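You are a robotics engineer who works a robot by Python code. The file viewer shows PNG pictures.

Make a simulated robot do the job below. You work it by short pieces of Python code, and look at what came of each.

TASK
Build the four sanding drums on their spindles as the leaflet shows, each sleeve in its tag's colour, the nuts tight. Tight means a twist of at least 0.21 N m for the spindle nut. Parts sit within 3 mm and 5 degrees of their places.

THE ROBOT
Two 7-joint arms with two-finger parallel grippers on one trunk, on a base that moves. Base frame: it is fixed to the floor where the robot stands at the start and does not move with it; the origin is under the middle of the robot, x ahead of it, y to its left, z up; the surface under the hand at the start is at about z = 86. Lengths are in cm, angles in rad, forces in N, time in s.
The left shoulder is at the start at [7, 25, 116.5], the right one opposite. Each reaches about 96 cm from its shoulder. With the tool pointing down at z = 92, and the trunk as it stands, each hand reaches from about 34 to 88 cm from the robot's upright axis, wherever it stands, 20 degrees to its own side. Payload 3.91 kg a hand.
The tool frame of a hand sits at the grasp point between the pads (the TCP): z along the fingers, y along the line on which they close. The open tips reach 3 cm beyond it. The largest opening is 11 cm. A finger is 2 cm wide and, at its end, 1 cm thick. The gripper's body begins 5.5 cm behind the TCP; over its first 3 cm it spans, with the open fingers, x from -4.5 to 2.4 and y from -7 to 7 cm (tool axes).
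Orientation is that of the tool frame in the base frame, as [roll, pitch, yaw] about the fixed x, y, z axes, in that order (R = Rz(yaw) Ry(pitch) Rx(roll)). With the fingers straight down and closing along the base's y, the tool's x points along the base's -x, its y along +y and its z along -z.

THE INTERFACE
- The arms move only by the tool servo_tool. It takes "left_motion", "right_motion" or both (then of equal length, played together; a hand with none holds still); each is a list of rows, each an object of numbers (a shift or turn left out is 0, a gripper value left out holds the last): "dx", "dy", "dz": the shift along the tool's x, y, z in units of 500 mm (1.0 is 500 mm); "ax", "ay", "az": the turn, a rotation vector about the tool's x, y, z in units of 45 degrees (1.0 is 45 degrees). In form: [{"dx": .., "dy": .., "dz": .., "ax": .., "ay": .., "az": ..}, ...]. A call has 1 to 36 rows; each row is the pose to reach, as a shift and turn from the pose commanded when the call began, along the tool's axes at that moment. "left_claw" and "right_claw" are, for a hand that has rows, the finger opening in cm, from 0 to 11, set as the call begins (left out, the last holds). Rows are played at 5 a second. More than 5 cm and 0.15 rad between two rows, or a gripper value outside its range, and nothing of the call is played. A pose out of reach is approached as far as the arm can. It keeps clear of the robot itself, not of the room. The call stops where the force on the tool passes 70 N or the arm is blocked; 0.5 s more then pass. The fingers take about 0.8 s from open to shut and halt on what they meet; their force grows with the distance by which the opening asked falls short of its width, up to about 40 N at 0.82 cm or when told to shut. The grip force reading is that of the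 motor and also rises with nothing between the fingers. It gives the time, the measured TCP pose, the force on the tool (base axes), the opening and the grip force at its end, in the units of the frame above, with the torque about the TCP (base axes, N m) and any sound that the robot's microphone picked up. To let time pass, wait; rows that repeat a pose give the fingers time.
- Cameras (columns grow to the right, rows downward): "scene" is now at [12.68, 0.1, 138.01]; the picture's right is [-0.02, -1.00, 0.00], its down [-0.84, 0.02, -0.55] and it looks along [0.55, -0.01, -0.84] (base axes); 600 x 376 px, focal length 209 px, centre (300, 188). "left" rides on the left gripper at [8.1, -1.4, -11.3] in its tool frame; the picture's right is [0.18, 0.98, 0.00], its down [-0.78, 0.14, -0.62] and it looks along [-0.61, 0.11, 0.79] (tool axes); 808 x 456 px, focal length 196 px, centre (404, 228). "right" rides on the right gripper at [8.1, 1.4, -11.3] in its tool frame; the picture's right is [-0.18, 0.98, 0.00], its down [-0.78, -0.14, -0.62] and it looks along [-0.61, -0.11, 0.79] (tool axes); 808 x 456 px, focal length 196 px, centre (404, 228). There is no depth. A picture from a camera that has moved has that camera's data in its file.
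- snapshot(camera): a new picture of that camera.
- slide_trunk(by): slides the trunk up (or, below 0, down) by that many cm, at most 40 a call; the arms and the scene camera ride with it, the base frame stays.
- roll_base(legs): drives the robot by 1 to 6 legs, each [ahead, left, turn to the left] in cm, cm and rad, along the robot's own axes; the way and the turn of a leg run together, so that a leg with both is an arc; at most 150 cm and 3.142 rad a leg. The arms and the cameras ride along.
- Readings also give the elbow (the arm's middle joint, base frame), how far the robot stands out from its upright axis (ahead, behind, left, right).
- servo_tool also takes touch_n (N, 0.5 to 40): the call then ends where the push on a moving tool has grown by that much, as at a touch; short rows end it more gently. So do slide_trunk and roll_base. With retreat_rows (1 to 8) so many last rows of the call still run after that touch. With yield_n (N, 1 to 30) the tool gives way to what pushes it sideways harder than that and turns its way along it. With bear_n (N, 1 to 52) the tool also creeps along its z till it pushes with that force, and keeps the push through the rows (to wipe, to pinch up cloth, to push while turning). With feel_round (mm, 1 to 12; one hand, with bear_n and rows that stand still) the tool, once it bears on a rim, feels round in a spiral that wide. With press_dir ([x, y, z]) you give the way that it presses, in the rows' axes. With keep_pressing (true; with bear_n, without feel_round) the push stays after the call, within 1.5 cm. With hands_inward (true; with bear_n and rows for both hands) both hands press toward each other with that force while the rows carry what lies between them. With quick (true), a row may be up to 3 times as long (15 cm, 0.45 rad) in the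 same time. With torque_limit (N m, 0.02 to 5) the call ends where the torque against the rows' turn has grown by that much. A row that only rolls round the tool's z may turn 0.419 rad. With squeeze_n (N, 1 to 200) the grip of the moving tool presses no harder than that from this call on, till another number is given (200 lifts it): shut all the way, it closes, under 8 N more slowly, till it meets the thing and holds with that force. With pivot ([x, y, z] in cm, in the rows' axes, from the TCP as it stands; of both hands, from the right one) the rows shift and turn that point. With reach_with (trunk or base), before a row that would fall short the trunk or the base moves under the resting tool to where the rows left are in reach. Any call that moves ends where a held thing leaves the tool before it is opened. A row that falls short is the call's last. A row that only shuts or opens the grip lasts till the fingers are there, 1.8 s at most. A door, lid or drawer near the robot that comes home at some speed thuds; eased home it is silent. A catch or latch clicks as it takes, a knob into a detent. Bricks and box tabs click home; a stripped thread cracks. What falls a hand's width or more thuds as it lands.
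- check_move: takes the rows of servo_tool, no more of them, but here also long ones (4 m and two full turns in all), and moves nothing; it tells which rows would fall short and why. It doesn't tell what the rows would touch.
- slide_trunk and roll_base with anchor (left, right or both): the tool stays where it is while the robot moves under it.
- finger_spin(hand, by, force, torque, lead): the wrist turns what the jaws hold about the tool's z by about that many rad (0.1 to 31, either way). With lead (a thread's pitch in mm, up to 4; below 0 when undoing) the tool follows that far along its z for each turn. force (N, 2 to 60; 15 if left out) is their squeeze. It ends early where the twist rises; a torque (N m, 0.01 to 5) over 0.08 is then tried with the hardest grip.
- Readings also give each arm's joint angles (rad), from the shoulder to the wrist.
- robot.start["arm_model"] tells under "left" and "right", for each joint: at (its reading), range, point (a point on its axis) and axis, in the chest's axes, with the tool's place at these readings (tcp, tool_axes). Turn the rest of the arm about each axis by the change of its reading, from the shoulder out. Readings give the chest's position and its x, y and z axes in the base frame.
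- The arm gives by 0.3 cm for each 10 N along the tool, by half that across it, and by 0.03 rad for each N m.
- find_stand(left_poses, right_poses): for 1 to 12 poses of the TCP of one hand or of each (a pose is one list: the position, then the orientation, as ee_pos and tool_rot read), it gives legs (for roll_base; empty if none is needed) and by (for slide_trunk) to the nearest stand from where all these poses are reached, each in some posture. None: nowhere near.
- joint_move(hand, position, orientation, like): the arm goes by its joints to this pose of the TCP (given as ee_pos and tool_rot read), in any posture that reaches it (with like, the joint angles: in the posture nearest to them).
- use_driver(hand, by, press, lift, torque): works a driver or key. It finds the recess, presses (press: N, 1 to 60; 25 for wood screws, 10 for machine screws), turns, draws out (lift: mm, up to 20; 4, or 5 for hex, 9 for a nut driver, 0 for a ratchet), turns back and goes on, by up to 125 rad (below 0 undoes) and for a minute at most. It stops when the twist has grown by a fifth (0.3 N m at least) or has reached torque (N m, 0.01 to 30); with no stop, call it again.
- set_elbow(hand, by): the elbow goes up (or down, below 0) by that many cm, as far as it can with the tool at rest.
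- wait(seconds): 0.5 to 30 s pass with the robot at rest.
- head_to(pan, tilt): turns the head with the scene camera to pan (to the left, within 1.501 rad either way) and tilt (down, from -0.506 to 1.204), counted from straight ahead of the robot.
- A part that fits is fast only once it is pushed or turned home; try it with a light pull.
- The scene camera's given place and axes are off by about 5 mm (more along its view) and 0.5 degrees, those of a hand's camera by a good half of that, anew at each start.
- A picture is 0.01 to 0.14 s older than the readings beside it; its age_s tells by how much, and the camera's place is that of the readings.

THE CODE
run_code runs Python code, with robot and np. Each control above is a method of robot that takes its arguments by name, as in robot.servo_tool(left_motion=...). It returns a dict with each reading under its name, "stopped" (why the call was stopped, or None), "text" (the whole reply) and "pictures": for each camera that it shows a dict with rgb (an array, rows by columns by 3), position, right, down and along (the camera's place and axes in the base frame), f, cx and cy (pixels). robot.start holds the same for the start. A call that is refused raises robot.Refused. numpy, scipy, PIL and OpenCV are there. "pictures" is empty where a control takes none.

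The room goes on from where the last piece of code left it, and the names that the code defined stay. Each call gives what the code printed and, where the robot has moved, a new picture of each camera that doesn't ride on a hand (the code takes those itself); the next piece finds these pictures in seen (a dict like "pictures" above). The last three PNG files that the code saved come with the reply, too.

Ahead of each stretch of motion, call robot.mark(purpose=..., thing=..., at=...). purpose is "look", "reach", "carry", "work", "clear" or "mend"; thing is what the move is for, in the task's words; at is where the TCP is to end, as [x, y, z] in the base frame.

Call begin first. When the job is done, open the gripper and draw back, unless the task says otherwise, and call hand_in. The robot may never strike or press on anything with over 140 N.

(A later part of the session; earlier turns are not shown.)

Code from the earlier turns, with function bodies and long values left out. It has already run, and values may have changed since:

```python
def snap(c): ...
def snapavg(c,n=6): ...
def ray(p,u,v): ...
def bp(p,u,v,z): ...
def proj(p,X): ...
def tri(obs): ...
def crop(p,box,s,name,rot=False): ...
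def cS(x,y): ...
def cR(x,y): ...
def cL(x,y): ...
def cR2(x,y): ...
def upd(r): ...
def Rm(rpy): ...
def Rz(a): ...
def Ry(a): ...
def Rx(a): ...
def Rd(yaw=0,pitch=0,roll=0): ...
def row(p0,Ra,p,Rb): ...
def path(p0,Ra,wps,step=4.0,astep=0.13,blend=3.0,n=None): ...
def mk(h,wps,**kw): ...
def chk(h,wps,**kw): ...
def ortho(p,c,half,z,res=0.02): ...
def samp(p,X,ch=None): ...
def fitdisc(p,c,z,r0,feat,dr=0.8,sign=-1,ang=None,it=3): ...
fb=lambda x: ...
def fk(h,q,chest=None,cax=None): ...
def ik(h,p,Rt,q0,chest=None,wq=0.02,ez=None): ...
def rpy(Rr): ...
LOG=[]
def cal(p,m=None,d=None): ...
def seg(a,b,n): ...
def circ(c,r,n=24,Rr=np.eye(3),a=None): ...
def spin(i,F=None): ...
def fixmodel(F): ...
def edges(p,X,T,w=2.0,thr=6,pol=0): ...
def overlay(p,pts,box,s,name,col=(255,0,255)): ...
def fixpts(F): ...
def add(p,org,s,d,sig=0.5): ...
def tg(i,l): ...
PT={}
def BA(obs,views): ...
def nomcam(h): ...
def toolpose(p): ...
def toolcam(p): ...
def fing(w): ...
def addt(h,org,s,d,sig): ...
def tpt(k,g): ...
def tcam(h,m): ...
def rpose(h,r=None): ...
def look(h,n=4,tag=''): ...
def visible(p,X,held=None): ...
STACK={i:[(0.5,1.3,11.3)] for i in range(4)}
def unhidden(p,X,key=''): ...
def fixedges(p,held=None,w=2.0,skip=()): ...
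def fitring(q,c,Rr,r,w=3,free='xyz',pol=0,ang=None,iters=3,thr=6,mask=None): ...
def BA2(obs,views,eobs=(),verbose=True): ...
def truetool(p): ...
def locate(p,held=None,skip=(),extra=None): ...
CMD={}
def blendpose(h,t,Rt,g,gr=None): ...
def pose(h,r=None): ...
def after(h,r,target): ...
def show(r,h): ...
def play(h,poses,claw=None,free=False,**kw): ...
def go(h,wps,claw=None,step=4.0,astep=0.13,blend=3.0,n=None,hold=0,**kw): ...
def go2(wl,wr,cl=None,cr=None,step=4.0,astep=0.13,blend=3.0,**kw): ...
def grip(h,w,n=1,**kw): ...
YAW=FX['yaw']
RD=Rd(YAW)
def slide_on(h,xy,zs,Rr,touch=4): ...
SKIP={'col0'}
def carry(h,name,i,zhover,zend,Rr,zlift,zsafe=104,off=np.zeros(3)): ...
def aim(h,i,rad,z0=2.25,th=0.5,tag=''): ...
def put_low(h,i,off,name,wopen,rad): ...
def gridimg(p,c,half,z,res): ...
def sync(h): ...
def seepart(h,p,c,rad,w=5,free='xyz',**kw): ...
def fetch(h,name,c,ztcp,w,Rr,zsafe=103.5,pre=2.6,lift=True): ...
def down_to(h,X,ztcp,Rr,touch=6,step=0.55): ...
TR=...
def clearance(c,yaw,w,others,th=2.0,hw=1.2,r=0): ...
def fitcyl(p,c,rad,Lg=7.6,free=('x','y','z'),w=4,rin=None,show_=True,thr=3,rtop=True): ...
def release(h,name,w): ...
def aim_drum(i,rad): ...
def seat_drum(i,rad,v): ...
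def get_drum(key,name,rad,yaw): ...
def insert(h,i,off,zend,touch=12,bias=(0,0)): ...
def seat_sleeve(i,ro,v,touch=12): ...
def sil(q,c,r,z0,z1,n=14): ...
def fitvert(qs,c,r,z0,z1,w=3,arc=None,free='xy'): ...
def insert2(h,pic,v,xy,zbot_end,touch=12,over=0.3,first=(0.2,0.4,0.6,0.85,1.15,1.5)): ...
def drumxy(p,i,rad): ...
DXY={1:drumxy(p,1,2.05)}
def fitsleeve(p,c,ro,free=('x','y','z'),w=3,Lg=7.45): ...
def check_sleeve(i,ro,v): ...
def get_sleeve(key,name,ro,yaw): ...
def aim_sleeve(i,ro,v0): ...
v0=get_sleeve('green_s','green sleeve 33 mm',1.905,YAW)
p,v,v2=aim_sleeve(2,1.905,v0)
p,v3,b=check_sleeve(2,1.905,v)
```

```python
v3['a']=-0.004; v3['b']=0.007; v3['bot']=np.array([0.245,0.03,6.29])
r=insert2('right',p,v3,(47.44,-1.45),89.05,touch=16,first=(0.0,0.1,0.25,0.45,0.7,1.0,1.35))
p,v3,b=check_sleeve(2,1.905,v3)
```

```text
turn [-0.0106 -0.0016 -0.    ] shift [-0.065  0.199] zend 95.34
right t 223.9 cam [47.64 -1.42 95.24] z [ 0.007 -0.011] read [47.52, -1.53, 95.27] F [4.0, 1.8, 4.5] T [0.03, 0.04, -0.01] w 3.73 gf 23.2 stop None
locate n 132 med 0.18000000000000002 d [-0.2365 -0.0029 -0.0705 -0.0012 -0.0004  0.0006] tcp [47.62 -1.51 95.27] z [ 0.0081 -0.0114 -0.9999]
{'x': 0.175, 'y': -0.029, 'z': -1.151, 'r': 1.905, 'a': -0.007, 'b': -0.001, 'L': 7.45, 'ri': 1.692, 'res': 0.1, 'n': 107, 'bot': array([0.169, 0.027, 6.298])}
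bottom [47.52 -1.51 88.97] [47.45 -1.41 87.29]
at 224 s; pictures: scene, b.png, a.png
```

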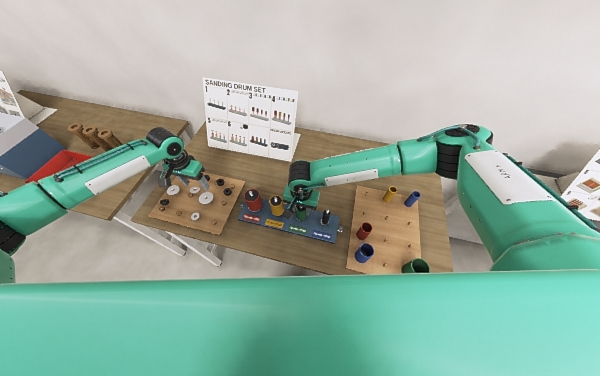

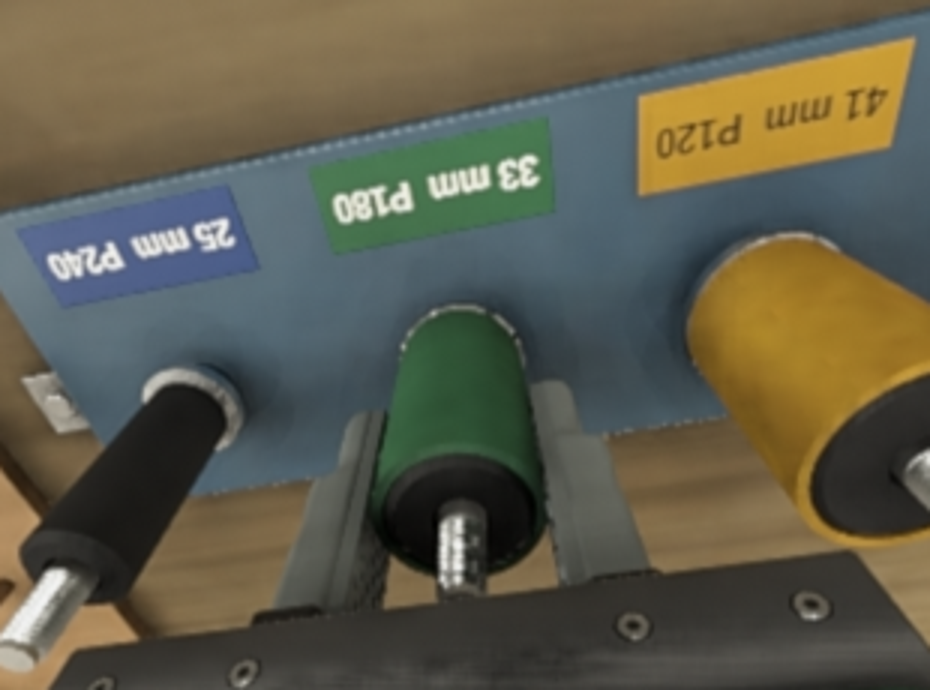

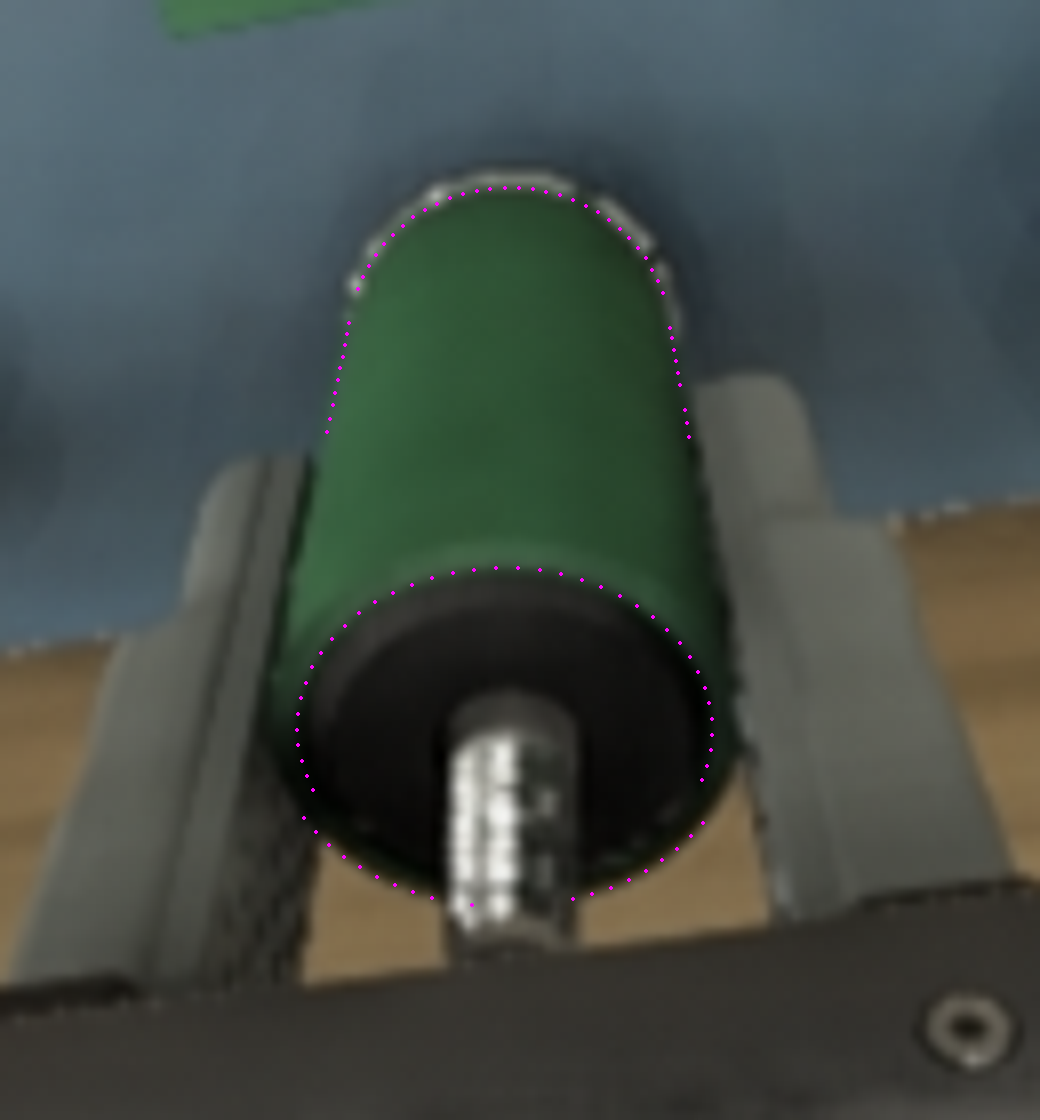

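```python
DXY[3]=drumxy(p,3,1.25)
r=release('right','green sleeve',5.0); STACK[2].append((1.91,1.7,9.3))
v0=get_sleeve('blue_s','blue sleeve 25 mm',1.505,YAW)
r=carry('right','blue sleeve onto the 25 mm drum',3,97.25+v0['bot'][2],95.5,RD,104,zsafe=108.3,off=v0['bot']*[1,1,0])
p,v,v2=aim_sleeve(3,1.505,v0)
```

```text
vert {'x': np.float64(45.052), 'y': np.float64(-10.56)} res 0.05 28
drum 3 ring {'x': 44.985, 'y': -10.414, 'z': 96.314, 'r': 1.25, 'a': 0.0, 'b': 0.0, 'res': 0.11, 'n': 65} spindle [ 44.965 -10.27   87.294]
right t 224.9 cam [47.63 -1.49 95.2 ] z [ 0.004 -0.012] read [47.5, -1.55, 95.27] F [-0.3, 0.5, 0.6] T [0.02, 0.02, -0.03] w 5.03 gf 0.1 stop None
right t 229.9 cam [ 53.13 -44.83  99.35] z [0.002 0.   ] read [52.98, -44.87, 99.35] F [-0.2, 0.1, 0.3] T [0.0, -0.01, 0.01] w 4.41 gf 0.1 stop None
seen {'x': 0.078, 'y': -0.098, 'z': 5.22, 'r': 1.27, 'a': 0.0, 'b': 0.0, 'res': 0.05, 'n': 64} -> [ 52.91 -44.99  94.09]
right t 233.1 cam [ 52.88 -44.82  92.85] z [0.002 0.001] read [52.83, -44.84, 92.87] F [-0.5, 0.8, 0.2] T [0.02, 0.02, -0.02] w 4.41 gf 0.0 stop None
right t 234.0 cam [ 52.96 -44.92  92.92] z [-0.001  0.   ] read [52.92, -44.94, 92.95] F [0.2, -0.3, 0.1] T [-0.01, 0.04, -0.01] w 2.97 gf 23.5 stop None
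{'x': 0.074, 'y': 0.006, 'z': -1.371, 'r': 1.505, 'a': 0.0, 'b': 0.0, 'L': 7.45, 'ri': 1.262, 'res': 0.1, 'n': 110, 'bot': array([0.074, 0.006, 6.079])}
right t 238.8 cam [ 45.03 -10.45 103.05] z [-0.002  0.   ] read [44.94, -10.51, 103.03] F [0.5, -0.6, -0.4] T [0.01, -0.01, -0.01] w 2.97 gf 23.6 stop None
locate n 205 med 0.168 d [-0.1372 -0.0095 -0.0624 -0.0011 -0.0001  0.    ] tcp [ 45.03 -10.5  103.12] z [-0.002  -0.0003 -1.    ]
{'x': 0.034, 'y': -0.003, 'z': -1.328, 'r': 1.505, 'a': -0.002, 'b': 0.009, 'L': 7.45, 'ri': 1.27, 'res': 0.09, 'n': 109, 'bot': array([0.102, 0.009, 6.121])}
{'x': 0.117, 'y': 0.013, 'z': -1.405, 'r': 1.505, 'a': 0.0, 'b': 0.0, 'L': 7.45, 'ri': 1.244, 'res': 0.11, 'n': 108, 'bot': array([0.117, 0.013, 6.045])}
spindle at drum top - bottom [ 0.056  0.192 -0.521]
at 239 s; pictures: scene, a.png
```

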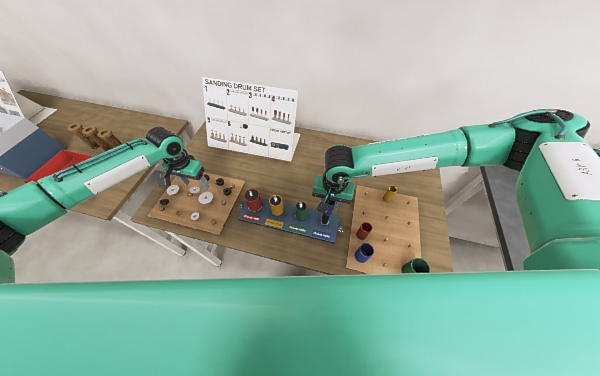

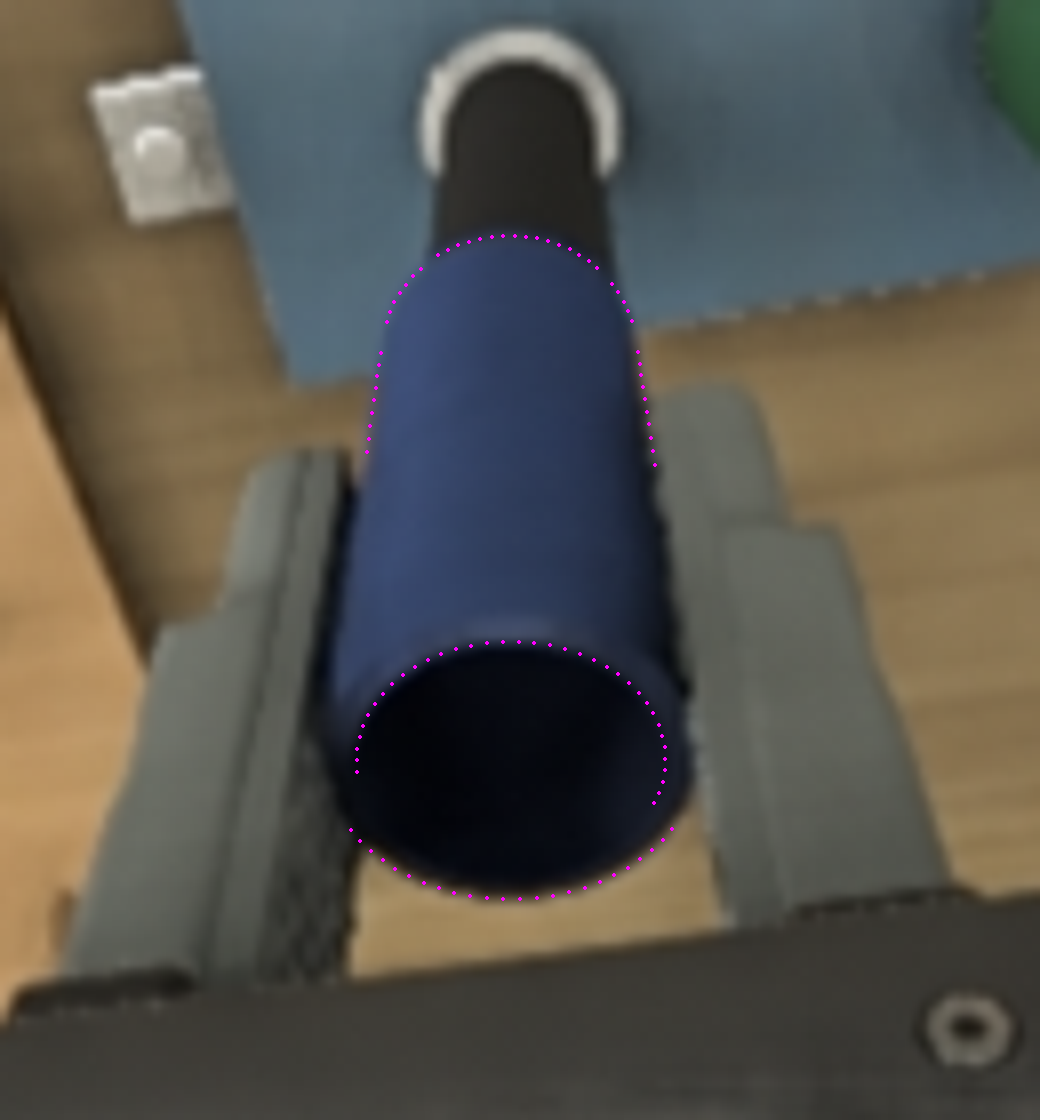

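```python
v['bot']=np.array([0.08,0.006,6.08]); v['b']=0.002
r=insert2('right',p,v,(44.97,-10.42),89.05,touch=14,first=(0.15,0.35,0.5,0.65,0.8,0.95,1.15,1.35,1.6))
p,v3,b=check_sleeve(3,1.505,v)
```

```text
turn [-0.0003 -0.004  -0.    ] shift [0.003 0.06 ] zend 95.13
right t 244.2 cam [ 45.01 -10.35  95.01] z [ 0.005 -0.001] read [45.01, -10.39, 95.0] F [0.7, -1.5, 0.1] T [-0.01, 0.02, 0.03] w 2.97 gf 23.2 stop None
locate n 144 med 0.192 d [-0.0817  0.0465  0.0326 -0.0009  0.0001 -0.0003] tcp [ 45.04 -10.41  95.03] z [ 0.0065 -0.0017 -1.    ]
{'x': 0.005, 'y': -0.022, 'z': -1.291, 'r': 1.505, 'a': -0.003, 'b': 0.001, 'L': 7.45, 'ri': 1.285, 'res': 0.1, 'n': 108, 'bot': array([0.014, 0.002, 6.159])}
bottom [ 45.07 -10.41  88.87] [ 44.96 -10.27  87.29]
at 244 s; pictures: scene, b.png, a.png
```

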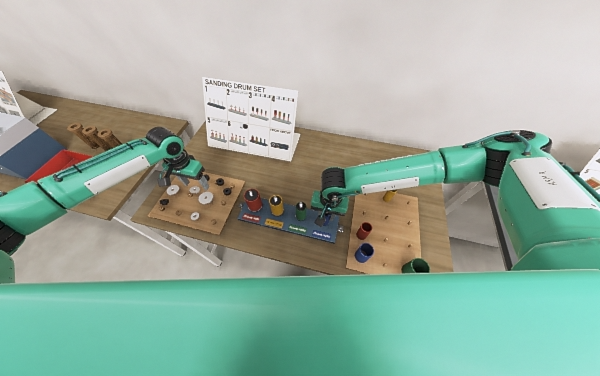

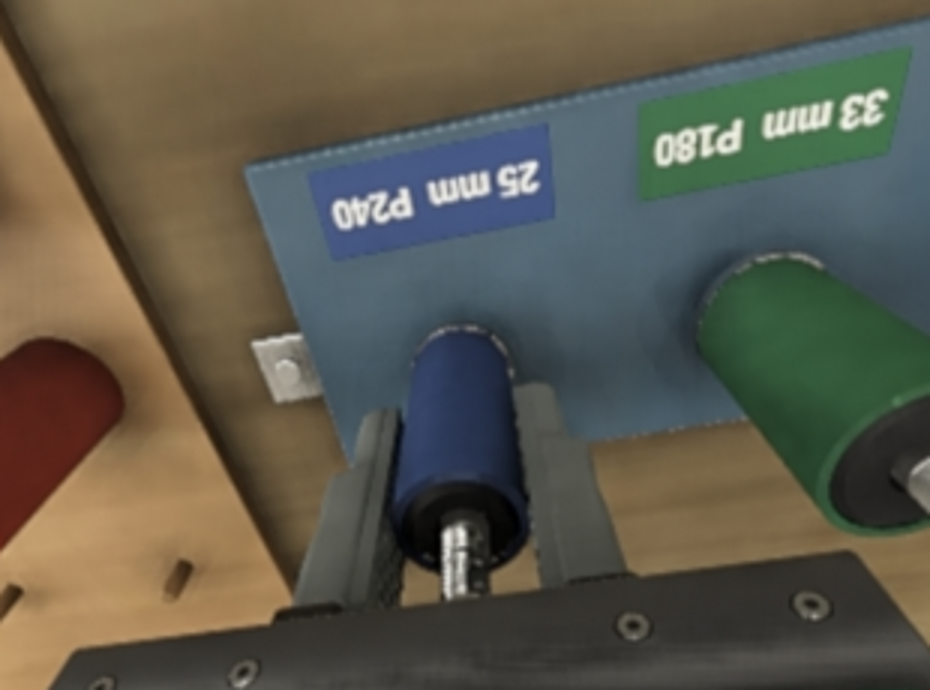

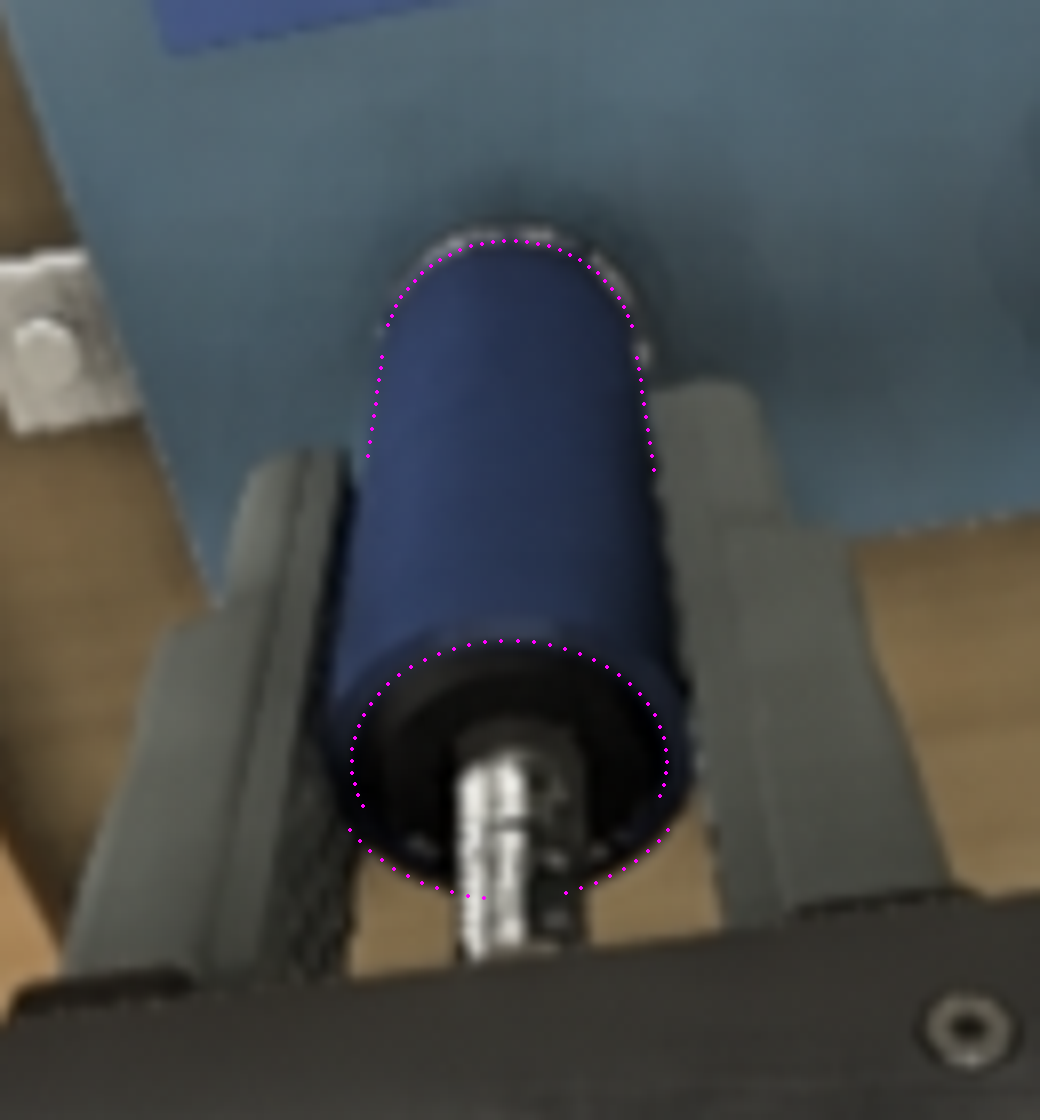

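```python
r=release('right','blue sleeve',4.2); STACK[3].append((1.51,1.7,9.3))
robot.mark(purpose='reach',thing='top washer 56 mm (right hand draws back)',at=[56.6,36.65,90.95])
pr,_=pose('right'); CMD['left']=sync('left')
wr=[((pr[0],pr[1],104.5),RD),((43.5,-20,107),RD),((41,-34,107),RD)]
wl=[((PT['wE'][0],PT['wE'][1],93.6),Rd(5))]
r=go2(wl,wr,step=3.2,blend=2)
p=look('left',tag='aboveE'); X=seepart('left',p,PT['wE'],2.8)
pr_=look('right',tag='parked'); crop(pr_,(404,0,808,300),4,'b.png')
```

```text
right t 244.8 cam [ 45.01 -10.37  95.04] z [ 0.004 -0.003] read [45.01, -10.41, 95.03] F [-0.8, 0.5, 0.0] T [0.02, 0.01, 0.05] w 4.28 gf 0.0 stop None
left t 248.4 cam [56.5  36.58 93.51] z [-0.004  0.001] read [56.44, 36.6, 93.51] F [0.4, -0.4, -1.2] T [0.01, 0.0, 0.01] w 6.98 gf 0.1 stop None
right t 248.4 cam [ 40.99 -33.88 106.9 ] z [ 0.004 -0.002] read [40.9, -33.91, 106.94] F [-0.2, -0.4, 1.2] T [0.01, -0.05, 0.02] w 4.28 gf 0.1 stop None
seen {'x': -0.006, 'y': 0.115, 'z': 5.083, 'r': 2.8, 'a': 0.0, 'b': 0.0, 'res': 0.08, 'n': 72} -> [56.55 36.73 88.5 ]
at 248 s; pictures: scene, a.png, b.png
```

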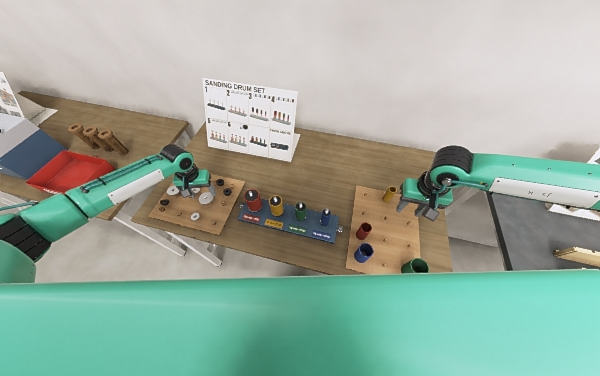

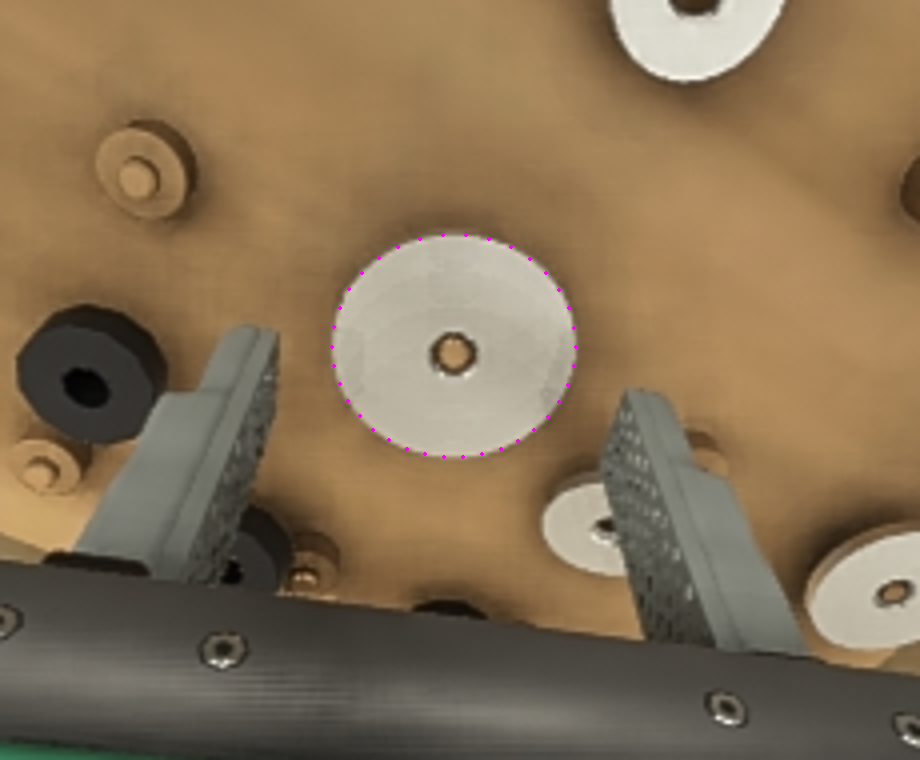

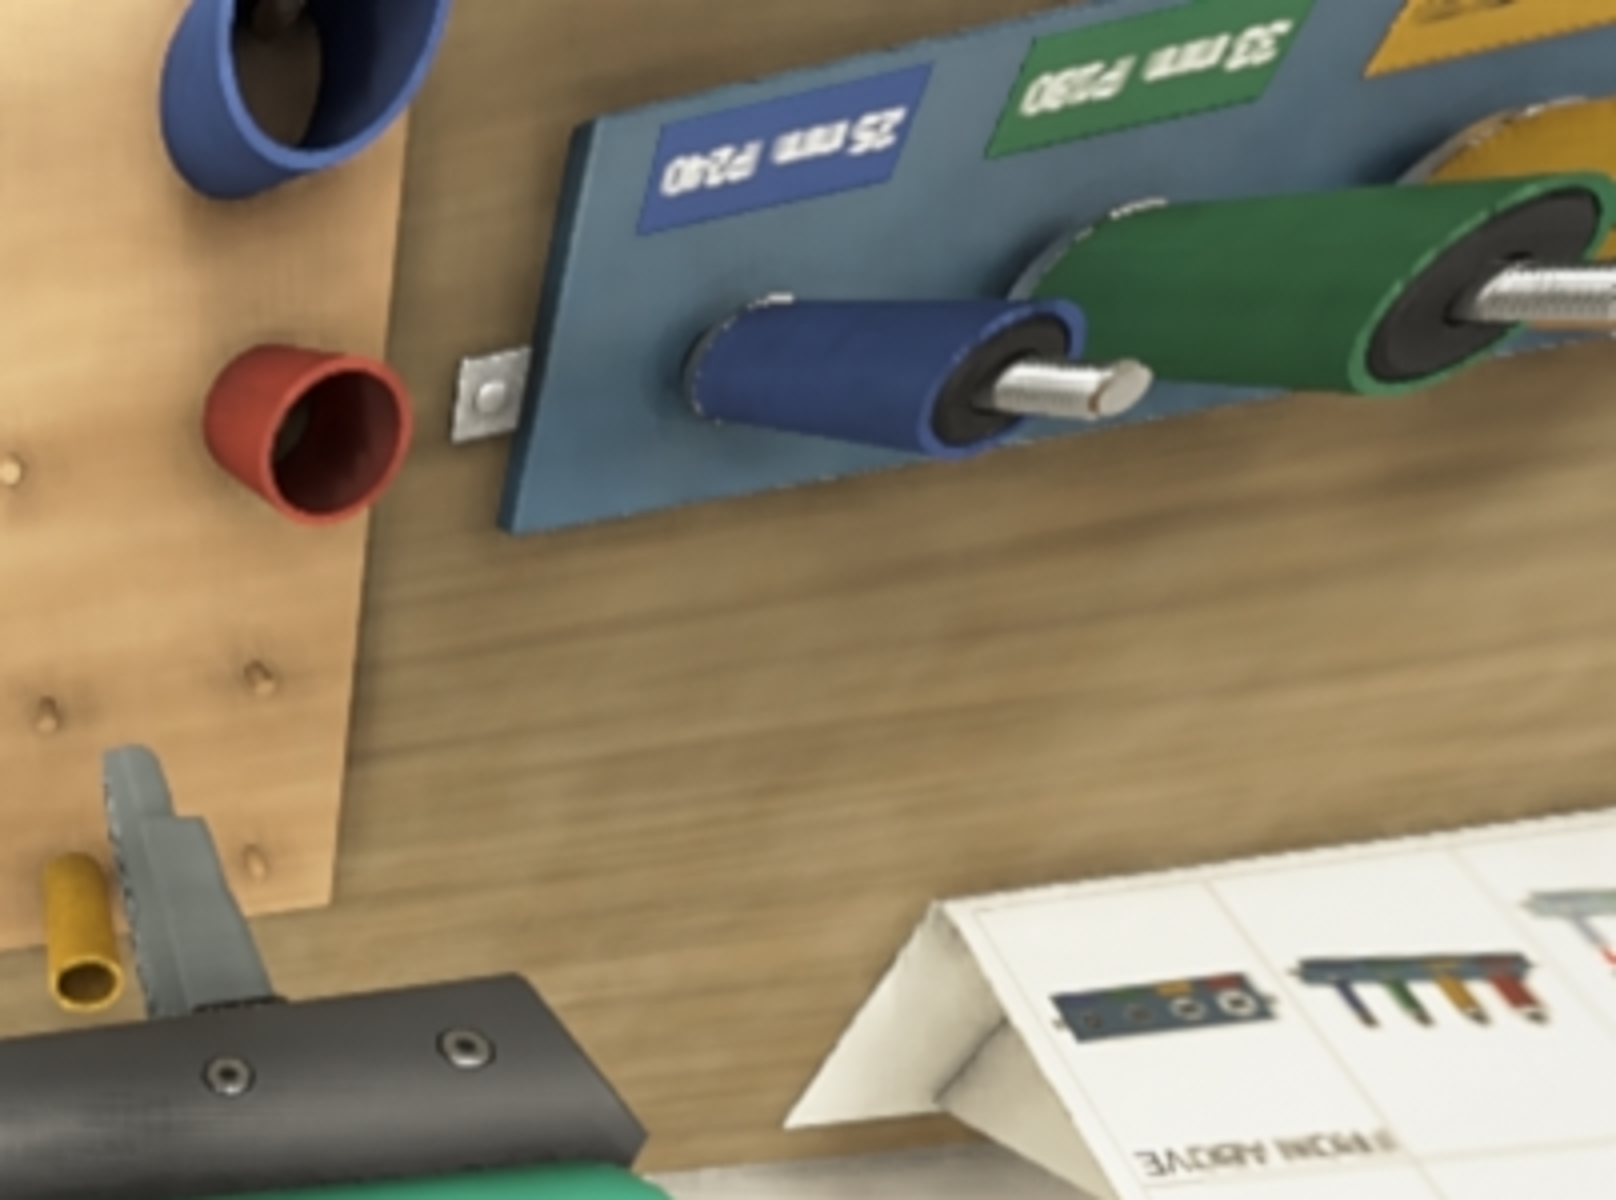

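```python
def take_washer(X,rad,Rr,zt=2.45):
    r=down_to('left',X,X[2]+zt,Rr,touch=5); assert r['stopped'] is None
    p=look('left',tag='at washer'); v=fitring(toolcam(p),(0,0,zt),np.eye(3),rad,free='xyz',w=5); print(v)
    assert abs(v['x'])<0.35 and abs(v['y'])<0.4 and 2.1<v['z']<2.68 and v['n']>55
    r=grip('left',0); assert abs(r['left_grip_width']-2*rad)<0.35
    return np.array([v['x'],0,0])
def put_top(i,off,name,rad,Rr=None):
    Rr=RD if Rr is None else Rr
    tgt=spin(i)-Rr@off; p0=pose('left')[0]; z=p0[2]; zend=96.5+off[2]
    zs=[z-0.25,z-0.5,z-0.8,z-1.1]+list(np.arange(z-1.5,zend+0.5,-0.4))+[zend+0.3,zend+0.1,zend-0.05,zend-0.2]
    r=slide_on('left',tgt,zs,Rr,touch=8)
    p=look('left',tag='top washer down'); t,Rt=locate(p,(rad,2.2,3.1),skip=SKIP|{f'tip{i}'})
    v=fitring(toolcam(p),(off[0],off[1],off[2]-0.55),np.eye(3),rad,free='xyzab',w=3); c=t+Rt@np.array([v['x'],v['y'],v['z']]); print(v,c.round(2),spin(i).round(2))
    crop(p,(250,60,520,290),4,'b.png')
    F=np.array(r['left_contact_force']); F=F*(np.abs(F)>1.5); CMD['left']=(t-F*[0.015,0.015,0.03],CMD['left'][1])
    if c[2]<97.45:
        release('left',name,2*rad+1.1); STACK[i].append((rad,9.3,9.85))
        p=look('left',tag='top washer released'); t,Rt=locate(p,None,skip=SKIP|{f'tip{i}'})
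        print('seated',fitring(cal(p,d=p['d']),spin(i)+[0,0,9.8],np.eye(3),rad,free='xyzab'))
        crop(p,(250,60,520,290),4,'b.png'); return True
    return False
o=take_washer(X,2.8,Rd(5))
r=carry('left','top washer 56 mm onto the red drum',0,102.9,99.5,RD,97,zsafe=104.3,off=o)
off,e=aim('left',0,2.8,z0=2.45,th=0.55)
```

```text
left t 250.1 cam [56.55 36.77 91.  ] z [0.001 0.   ] read [56.57, 36.74, 91.0] F [0.3, 0.4, -0.3] T [0.0, 0.01, 0.02] w 6.98 gf 0.0 stop None
{'x': 0.089, 'y': -0.126, 'z': 2.609, 'r': 2.8, 'a': 0.0, 'b': 0.0, 'res': 0.09, 'n': 72}
left t 251.3 cam [56.6  36.72 91.01] z [-0.002  0.002] read [56.56, 36.72, 90.99] F [-0.7, -0.1, 0.2] T [0.01, 0.02, 0.01] w 5.39 gf 27.2 stop None
left t 254.5 cam [ 52.56  16.06 102.8 ] z [0.    0.004] read [52.52, 16.15, 102.88] F [0.1, 0.9, 0.5] T [0.02, 0.03, 0.0] w 5.39 gf 27.9 stop None
locate n 208 med 0.196 d [ 0.148   0.0411 -0.0734 -0.0008  0.001   0.0001] tcp [ 52.62  16.13 102.82] z [ 0.0008  0.0043 -1.    ]
{'x': 0.067, 'y': -0.002, 'z': 2.606, 'r': 2.8, 'a': 0.0, 'b': 0.0, 'res': 0.07, 'n': 70} tilt 0.0 -0.008
spindle - hole [-0.143  0.135 -0.733]
at 255 s; pictures: scene, a.png
```

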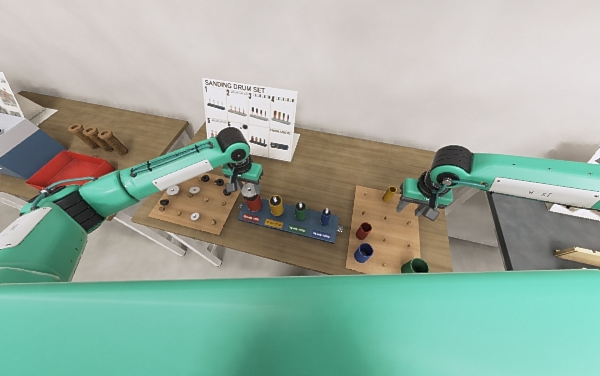

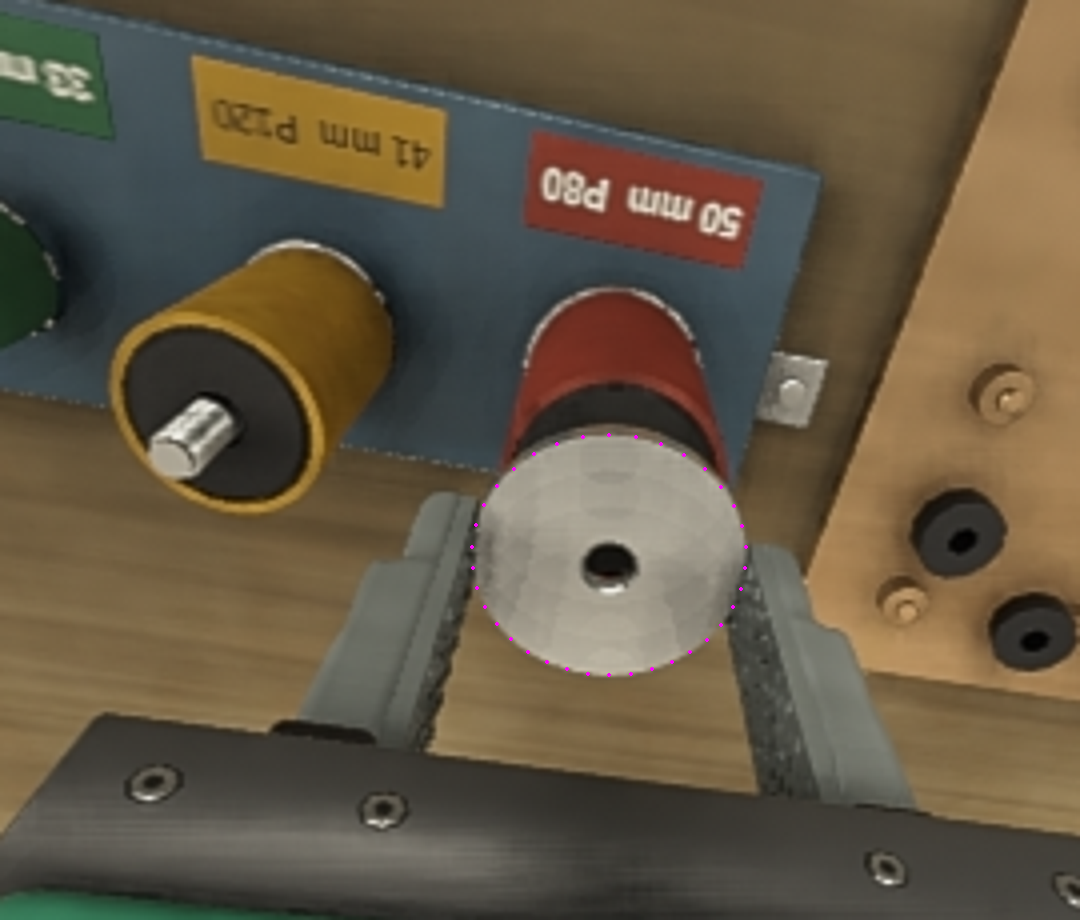

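```python
ok=put_top(0,off,'top washer 56 mm',2.8); print(ok)
```

```text
left t 257.0 cam [52.37 16.33 99.74] z [0.002 0.001] read [52.38, 16.42, 99.73] F [0.0, 0.8, 7.1] T [-0.05, 0.07, -0.02] w 5.41 gf 27.4 stop None
locate n 187 med 0.17600000000000002 d [ 0.0885  0.0304  0.0807 -0.0005  0.0006 -0.001 ] tcp [52.45 16.33 99.71] z [ 0.0027  0.0008 -1.    ]
{'x': 0.033, 'y': 0.004, 'z': 2.652, 'r': 2.8, 'a': 0.002, 'b': -0.013, 'res': 0.09, 'n': 70} [52.43 16.35 97.05] [52.41 16.3  87.29]
left t 258.1 cam [52.46 16.23 99.59] z [-0.     0.005] read [52.4, 16.2, 99.66] F [-0.2, -0.4, -0.6] T [-0.02, 0.01, 0.04] w 6.72 gf 0.1 stop None
locate n 180 med 0.11599999999999999 d [ 0.0486  0.0176 -0.1271 -0.0008 -0.0004 -0.0005] tcp [52.48 16.31 99.64] z [ 0.0005  0.0049 -1.    ]
seated {'x': 52.392, 'y': 16.343, 'z': 97.144, 'r': 2.8, 'a': 0.002, 'b': -0.002, 'res': 0.02, 'n': 72}
True
at 258 s; pictures: scene, b.png
```

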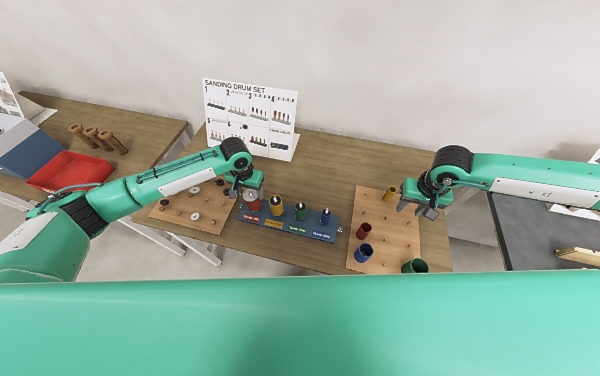

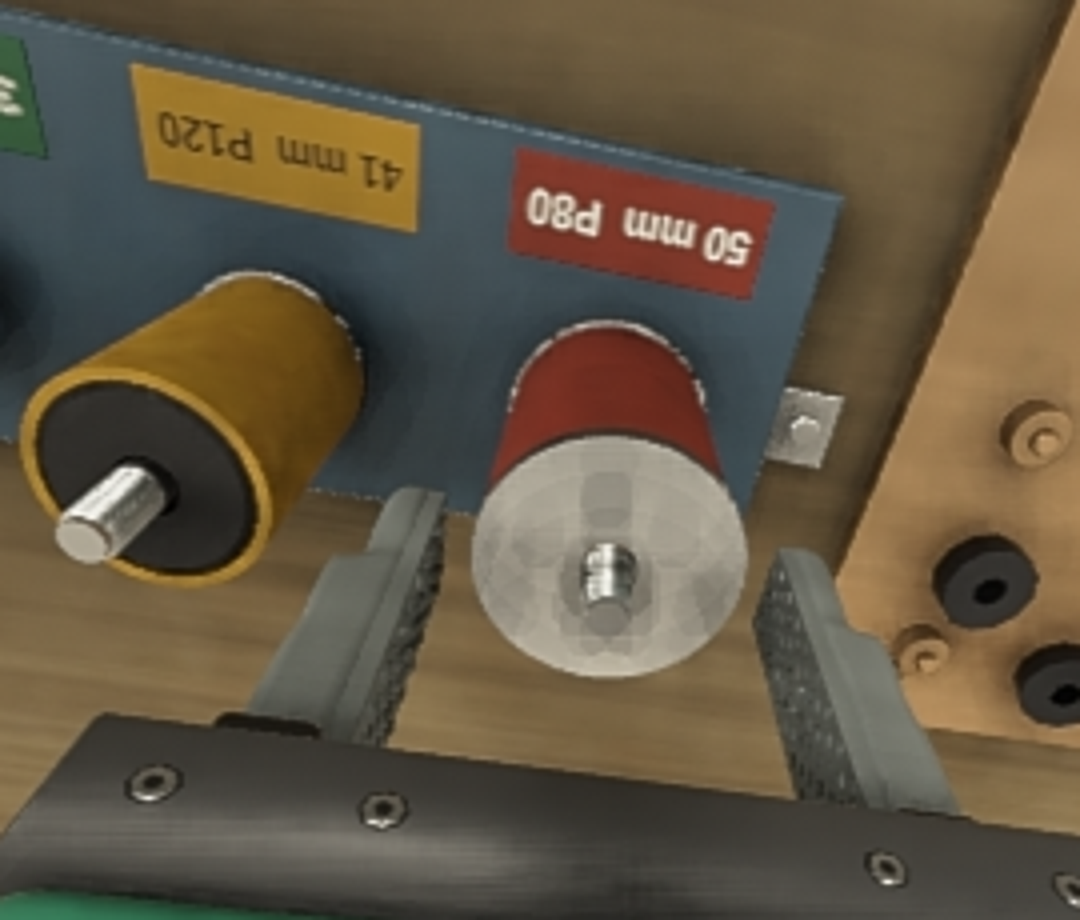

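```python
r=fetch('left','top washer 47 mm',PT['wG'],90.9,6.1,RD,zsafe=102.8)
p=look('left',tag='aboveG'); X=seepart('left',p,PT['wG'],2.35); pG=p
assert np.linalg.norm(X-PT['wG'])<0.6
o=take_washer(X,2.35,RD,zt=2.4)
pG2=LOG[-1]
r=carry('left','top washer 47 mm onto the yellow drum',1,102.9,99.5,RD,96,zsafe=104.3,off=o)
off,e=aim('left',1,2.35,z0=2.45,th=0.55)
crop(pG,(250,0,560,260),5,'c.png')
```

```text
left t 262.4 cam [60.49 51.08 93.24] z [ 0.001 -0.003] read [60.47, 51.18, 93.26] F [0.3, -0.3, -0.3] T [0.0, 0.02, -0.01] w 6.09 gf 0.2 stop None
seen {'x': -0.107, 'y': 0.018, 'z': 4.858, 'r': 2.35, 'a': 0.0, 'b': 0.0, 'res': 0.09, 'n': 72} -> [60.69 51.05 88.58]
left t 263.9 cam [60.58 50.99 90.94] z [ 0.    -0.003] read [60.58, 51.01, 91.01] F [0.4, 0.4, 1.0] T [-0.04, 0.02, -0.02] w 6.09 gf 0.1 stop None
{'x': 0.022, 'y': 0.029, 'z': 2.525, 'r': 2.35, 'a': 0.0, 'b': 0.0, 'res': 0.09, 'n': 72}
left t 264.6 cam [60.57 50.95 90.94] z [-0.003 -0.004] read [60.57, 51.0, 90.97] F [0.1, 0.0, -0.5] T [-0.01, 0.01, 0.02] w 4.6 gf 20.0 stop None
left t 269.4 cam [ 49.78   7.34 102.97] z [-0.002  0.003] read [49.82, 7.41, 103.05] F [0.2, 0.5, -0.4] T [0.02, -0.01, 0.01] w 4.6 gf 27.6 stop None
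locate n 197 med 0.196 d [ 0.0903  0.1969  0.0249  0.0006 -0.0002  0.0004] tcp [ 49.9    7.34 102.98] z [-0.0021  0.0034 -1.    ]
{'x': 0.006, 'y': -0.007, 'z': 2.502, 'r': 2.35, 'a': 0.0, 'b': 0.0, 'res': 0.06, 'n': 69} tilt -0.008 -0.003
spindle - hole [ 0.043  0.1   -1.002]
at 269 s; pictures: scene, a.png, c.png
```

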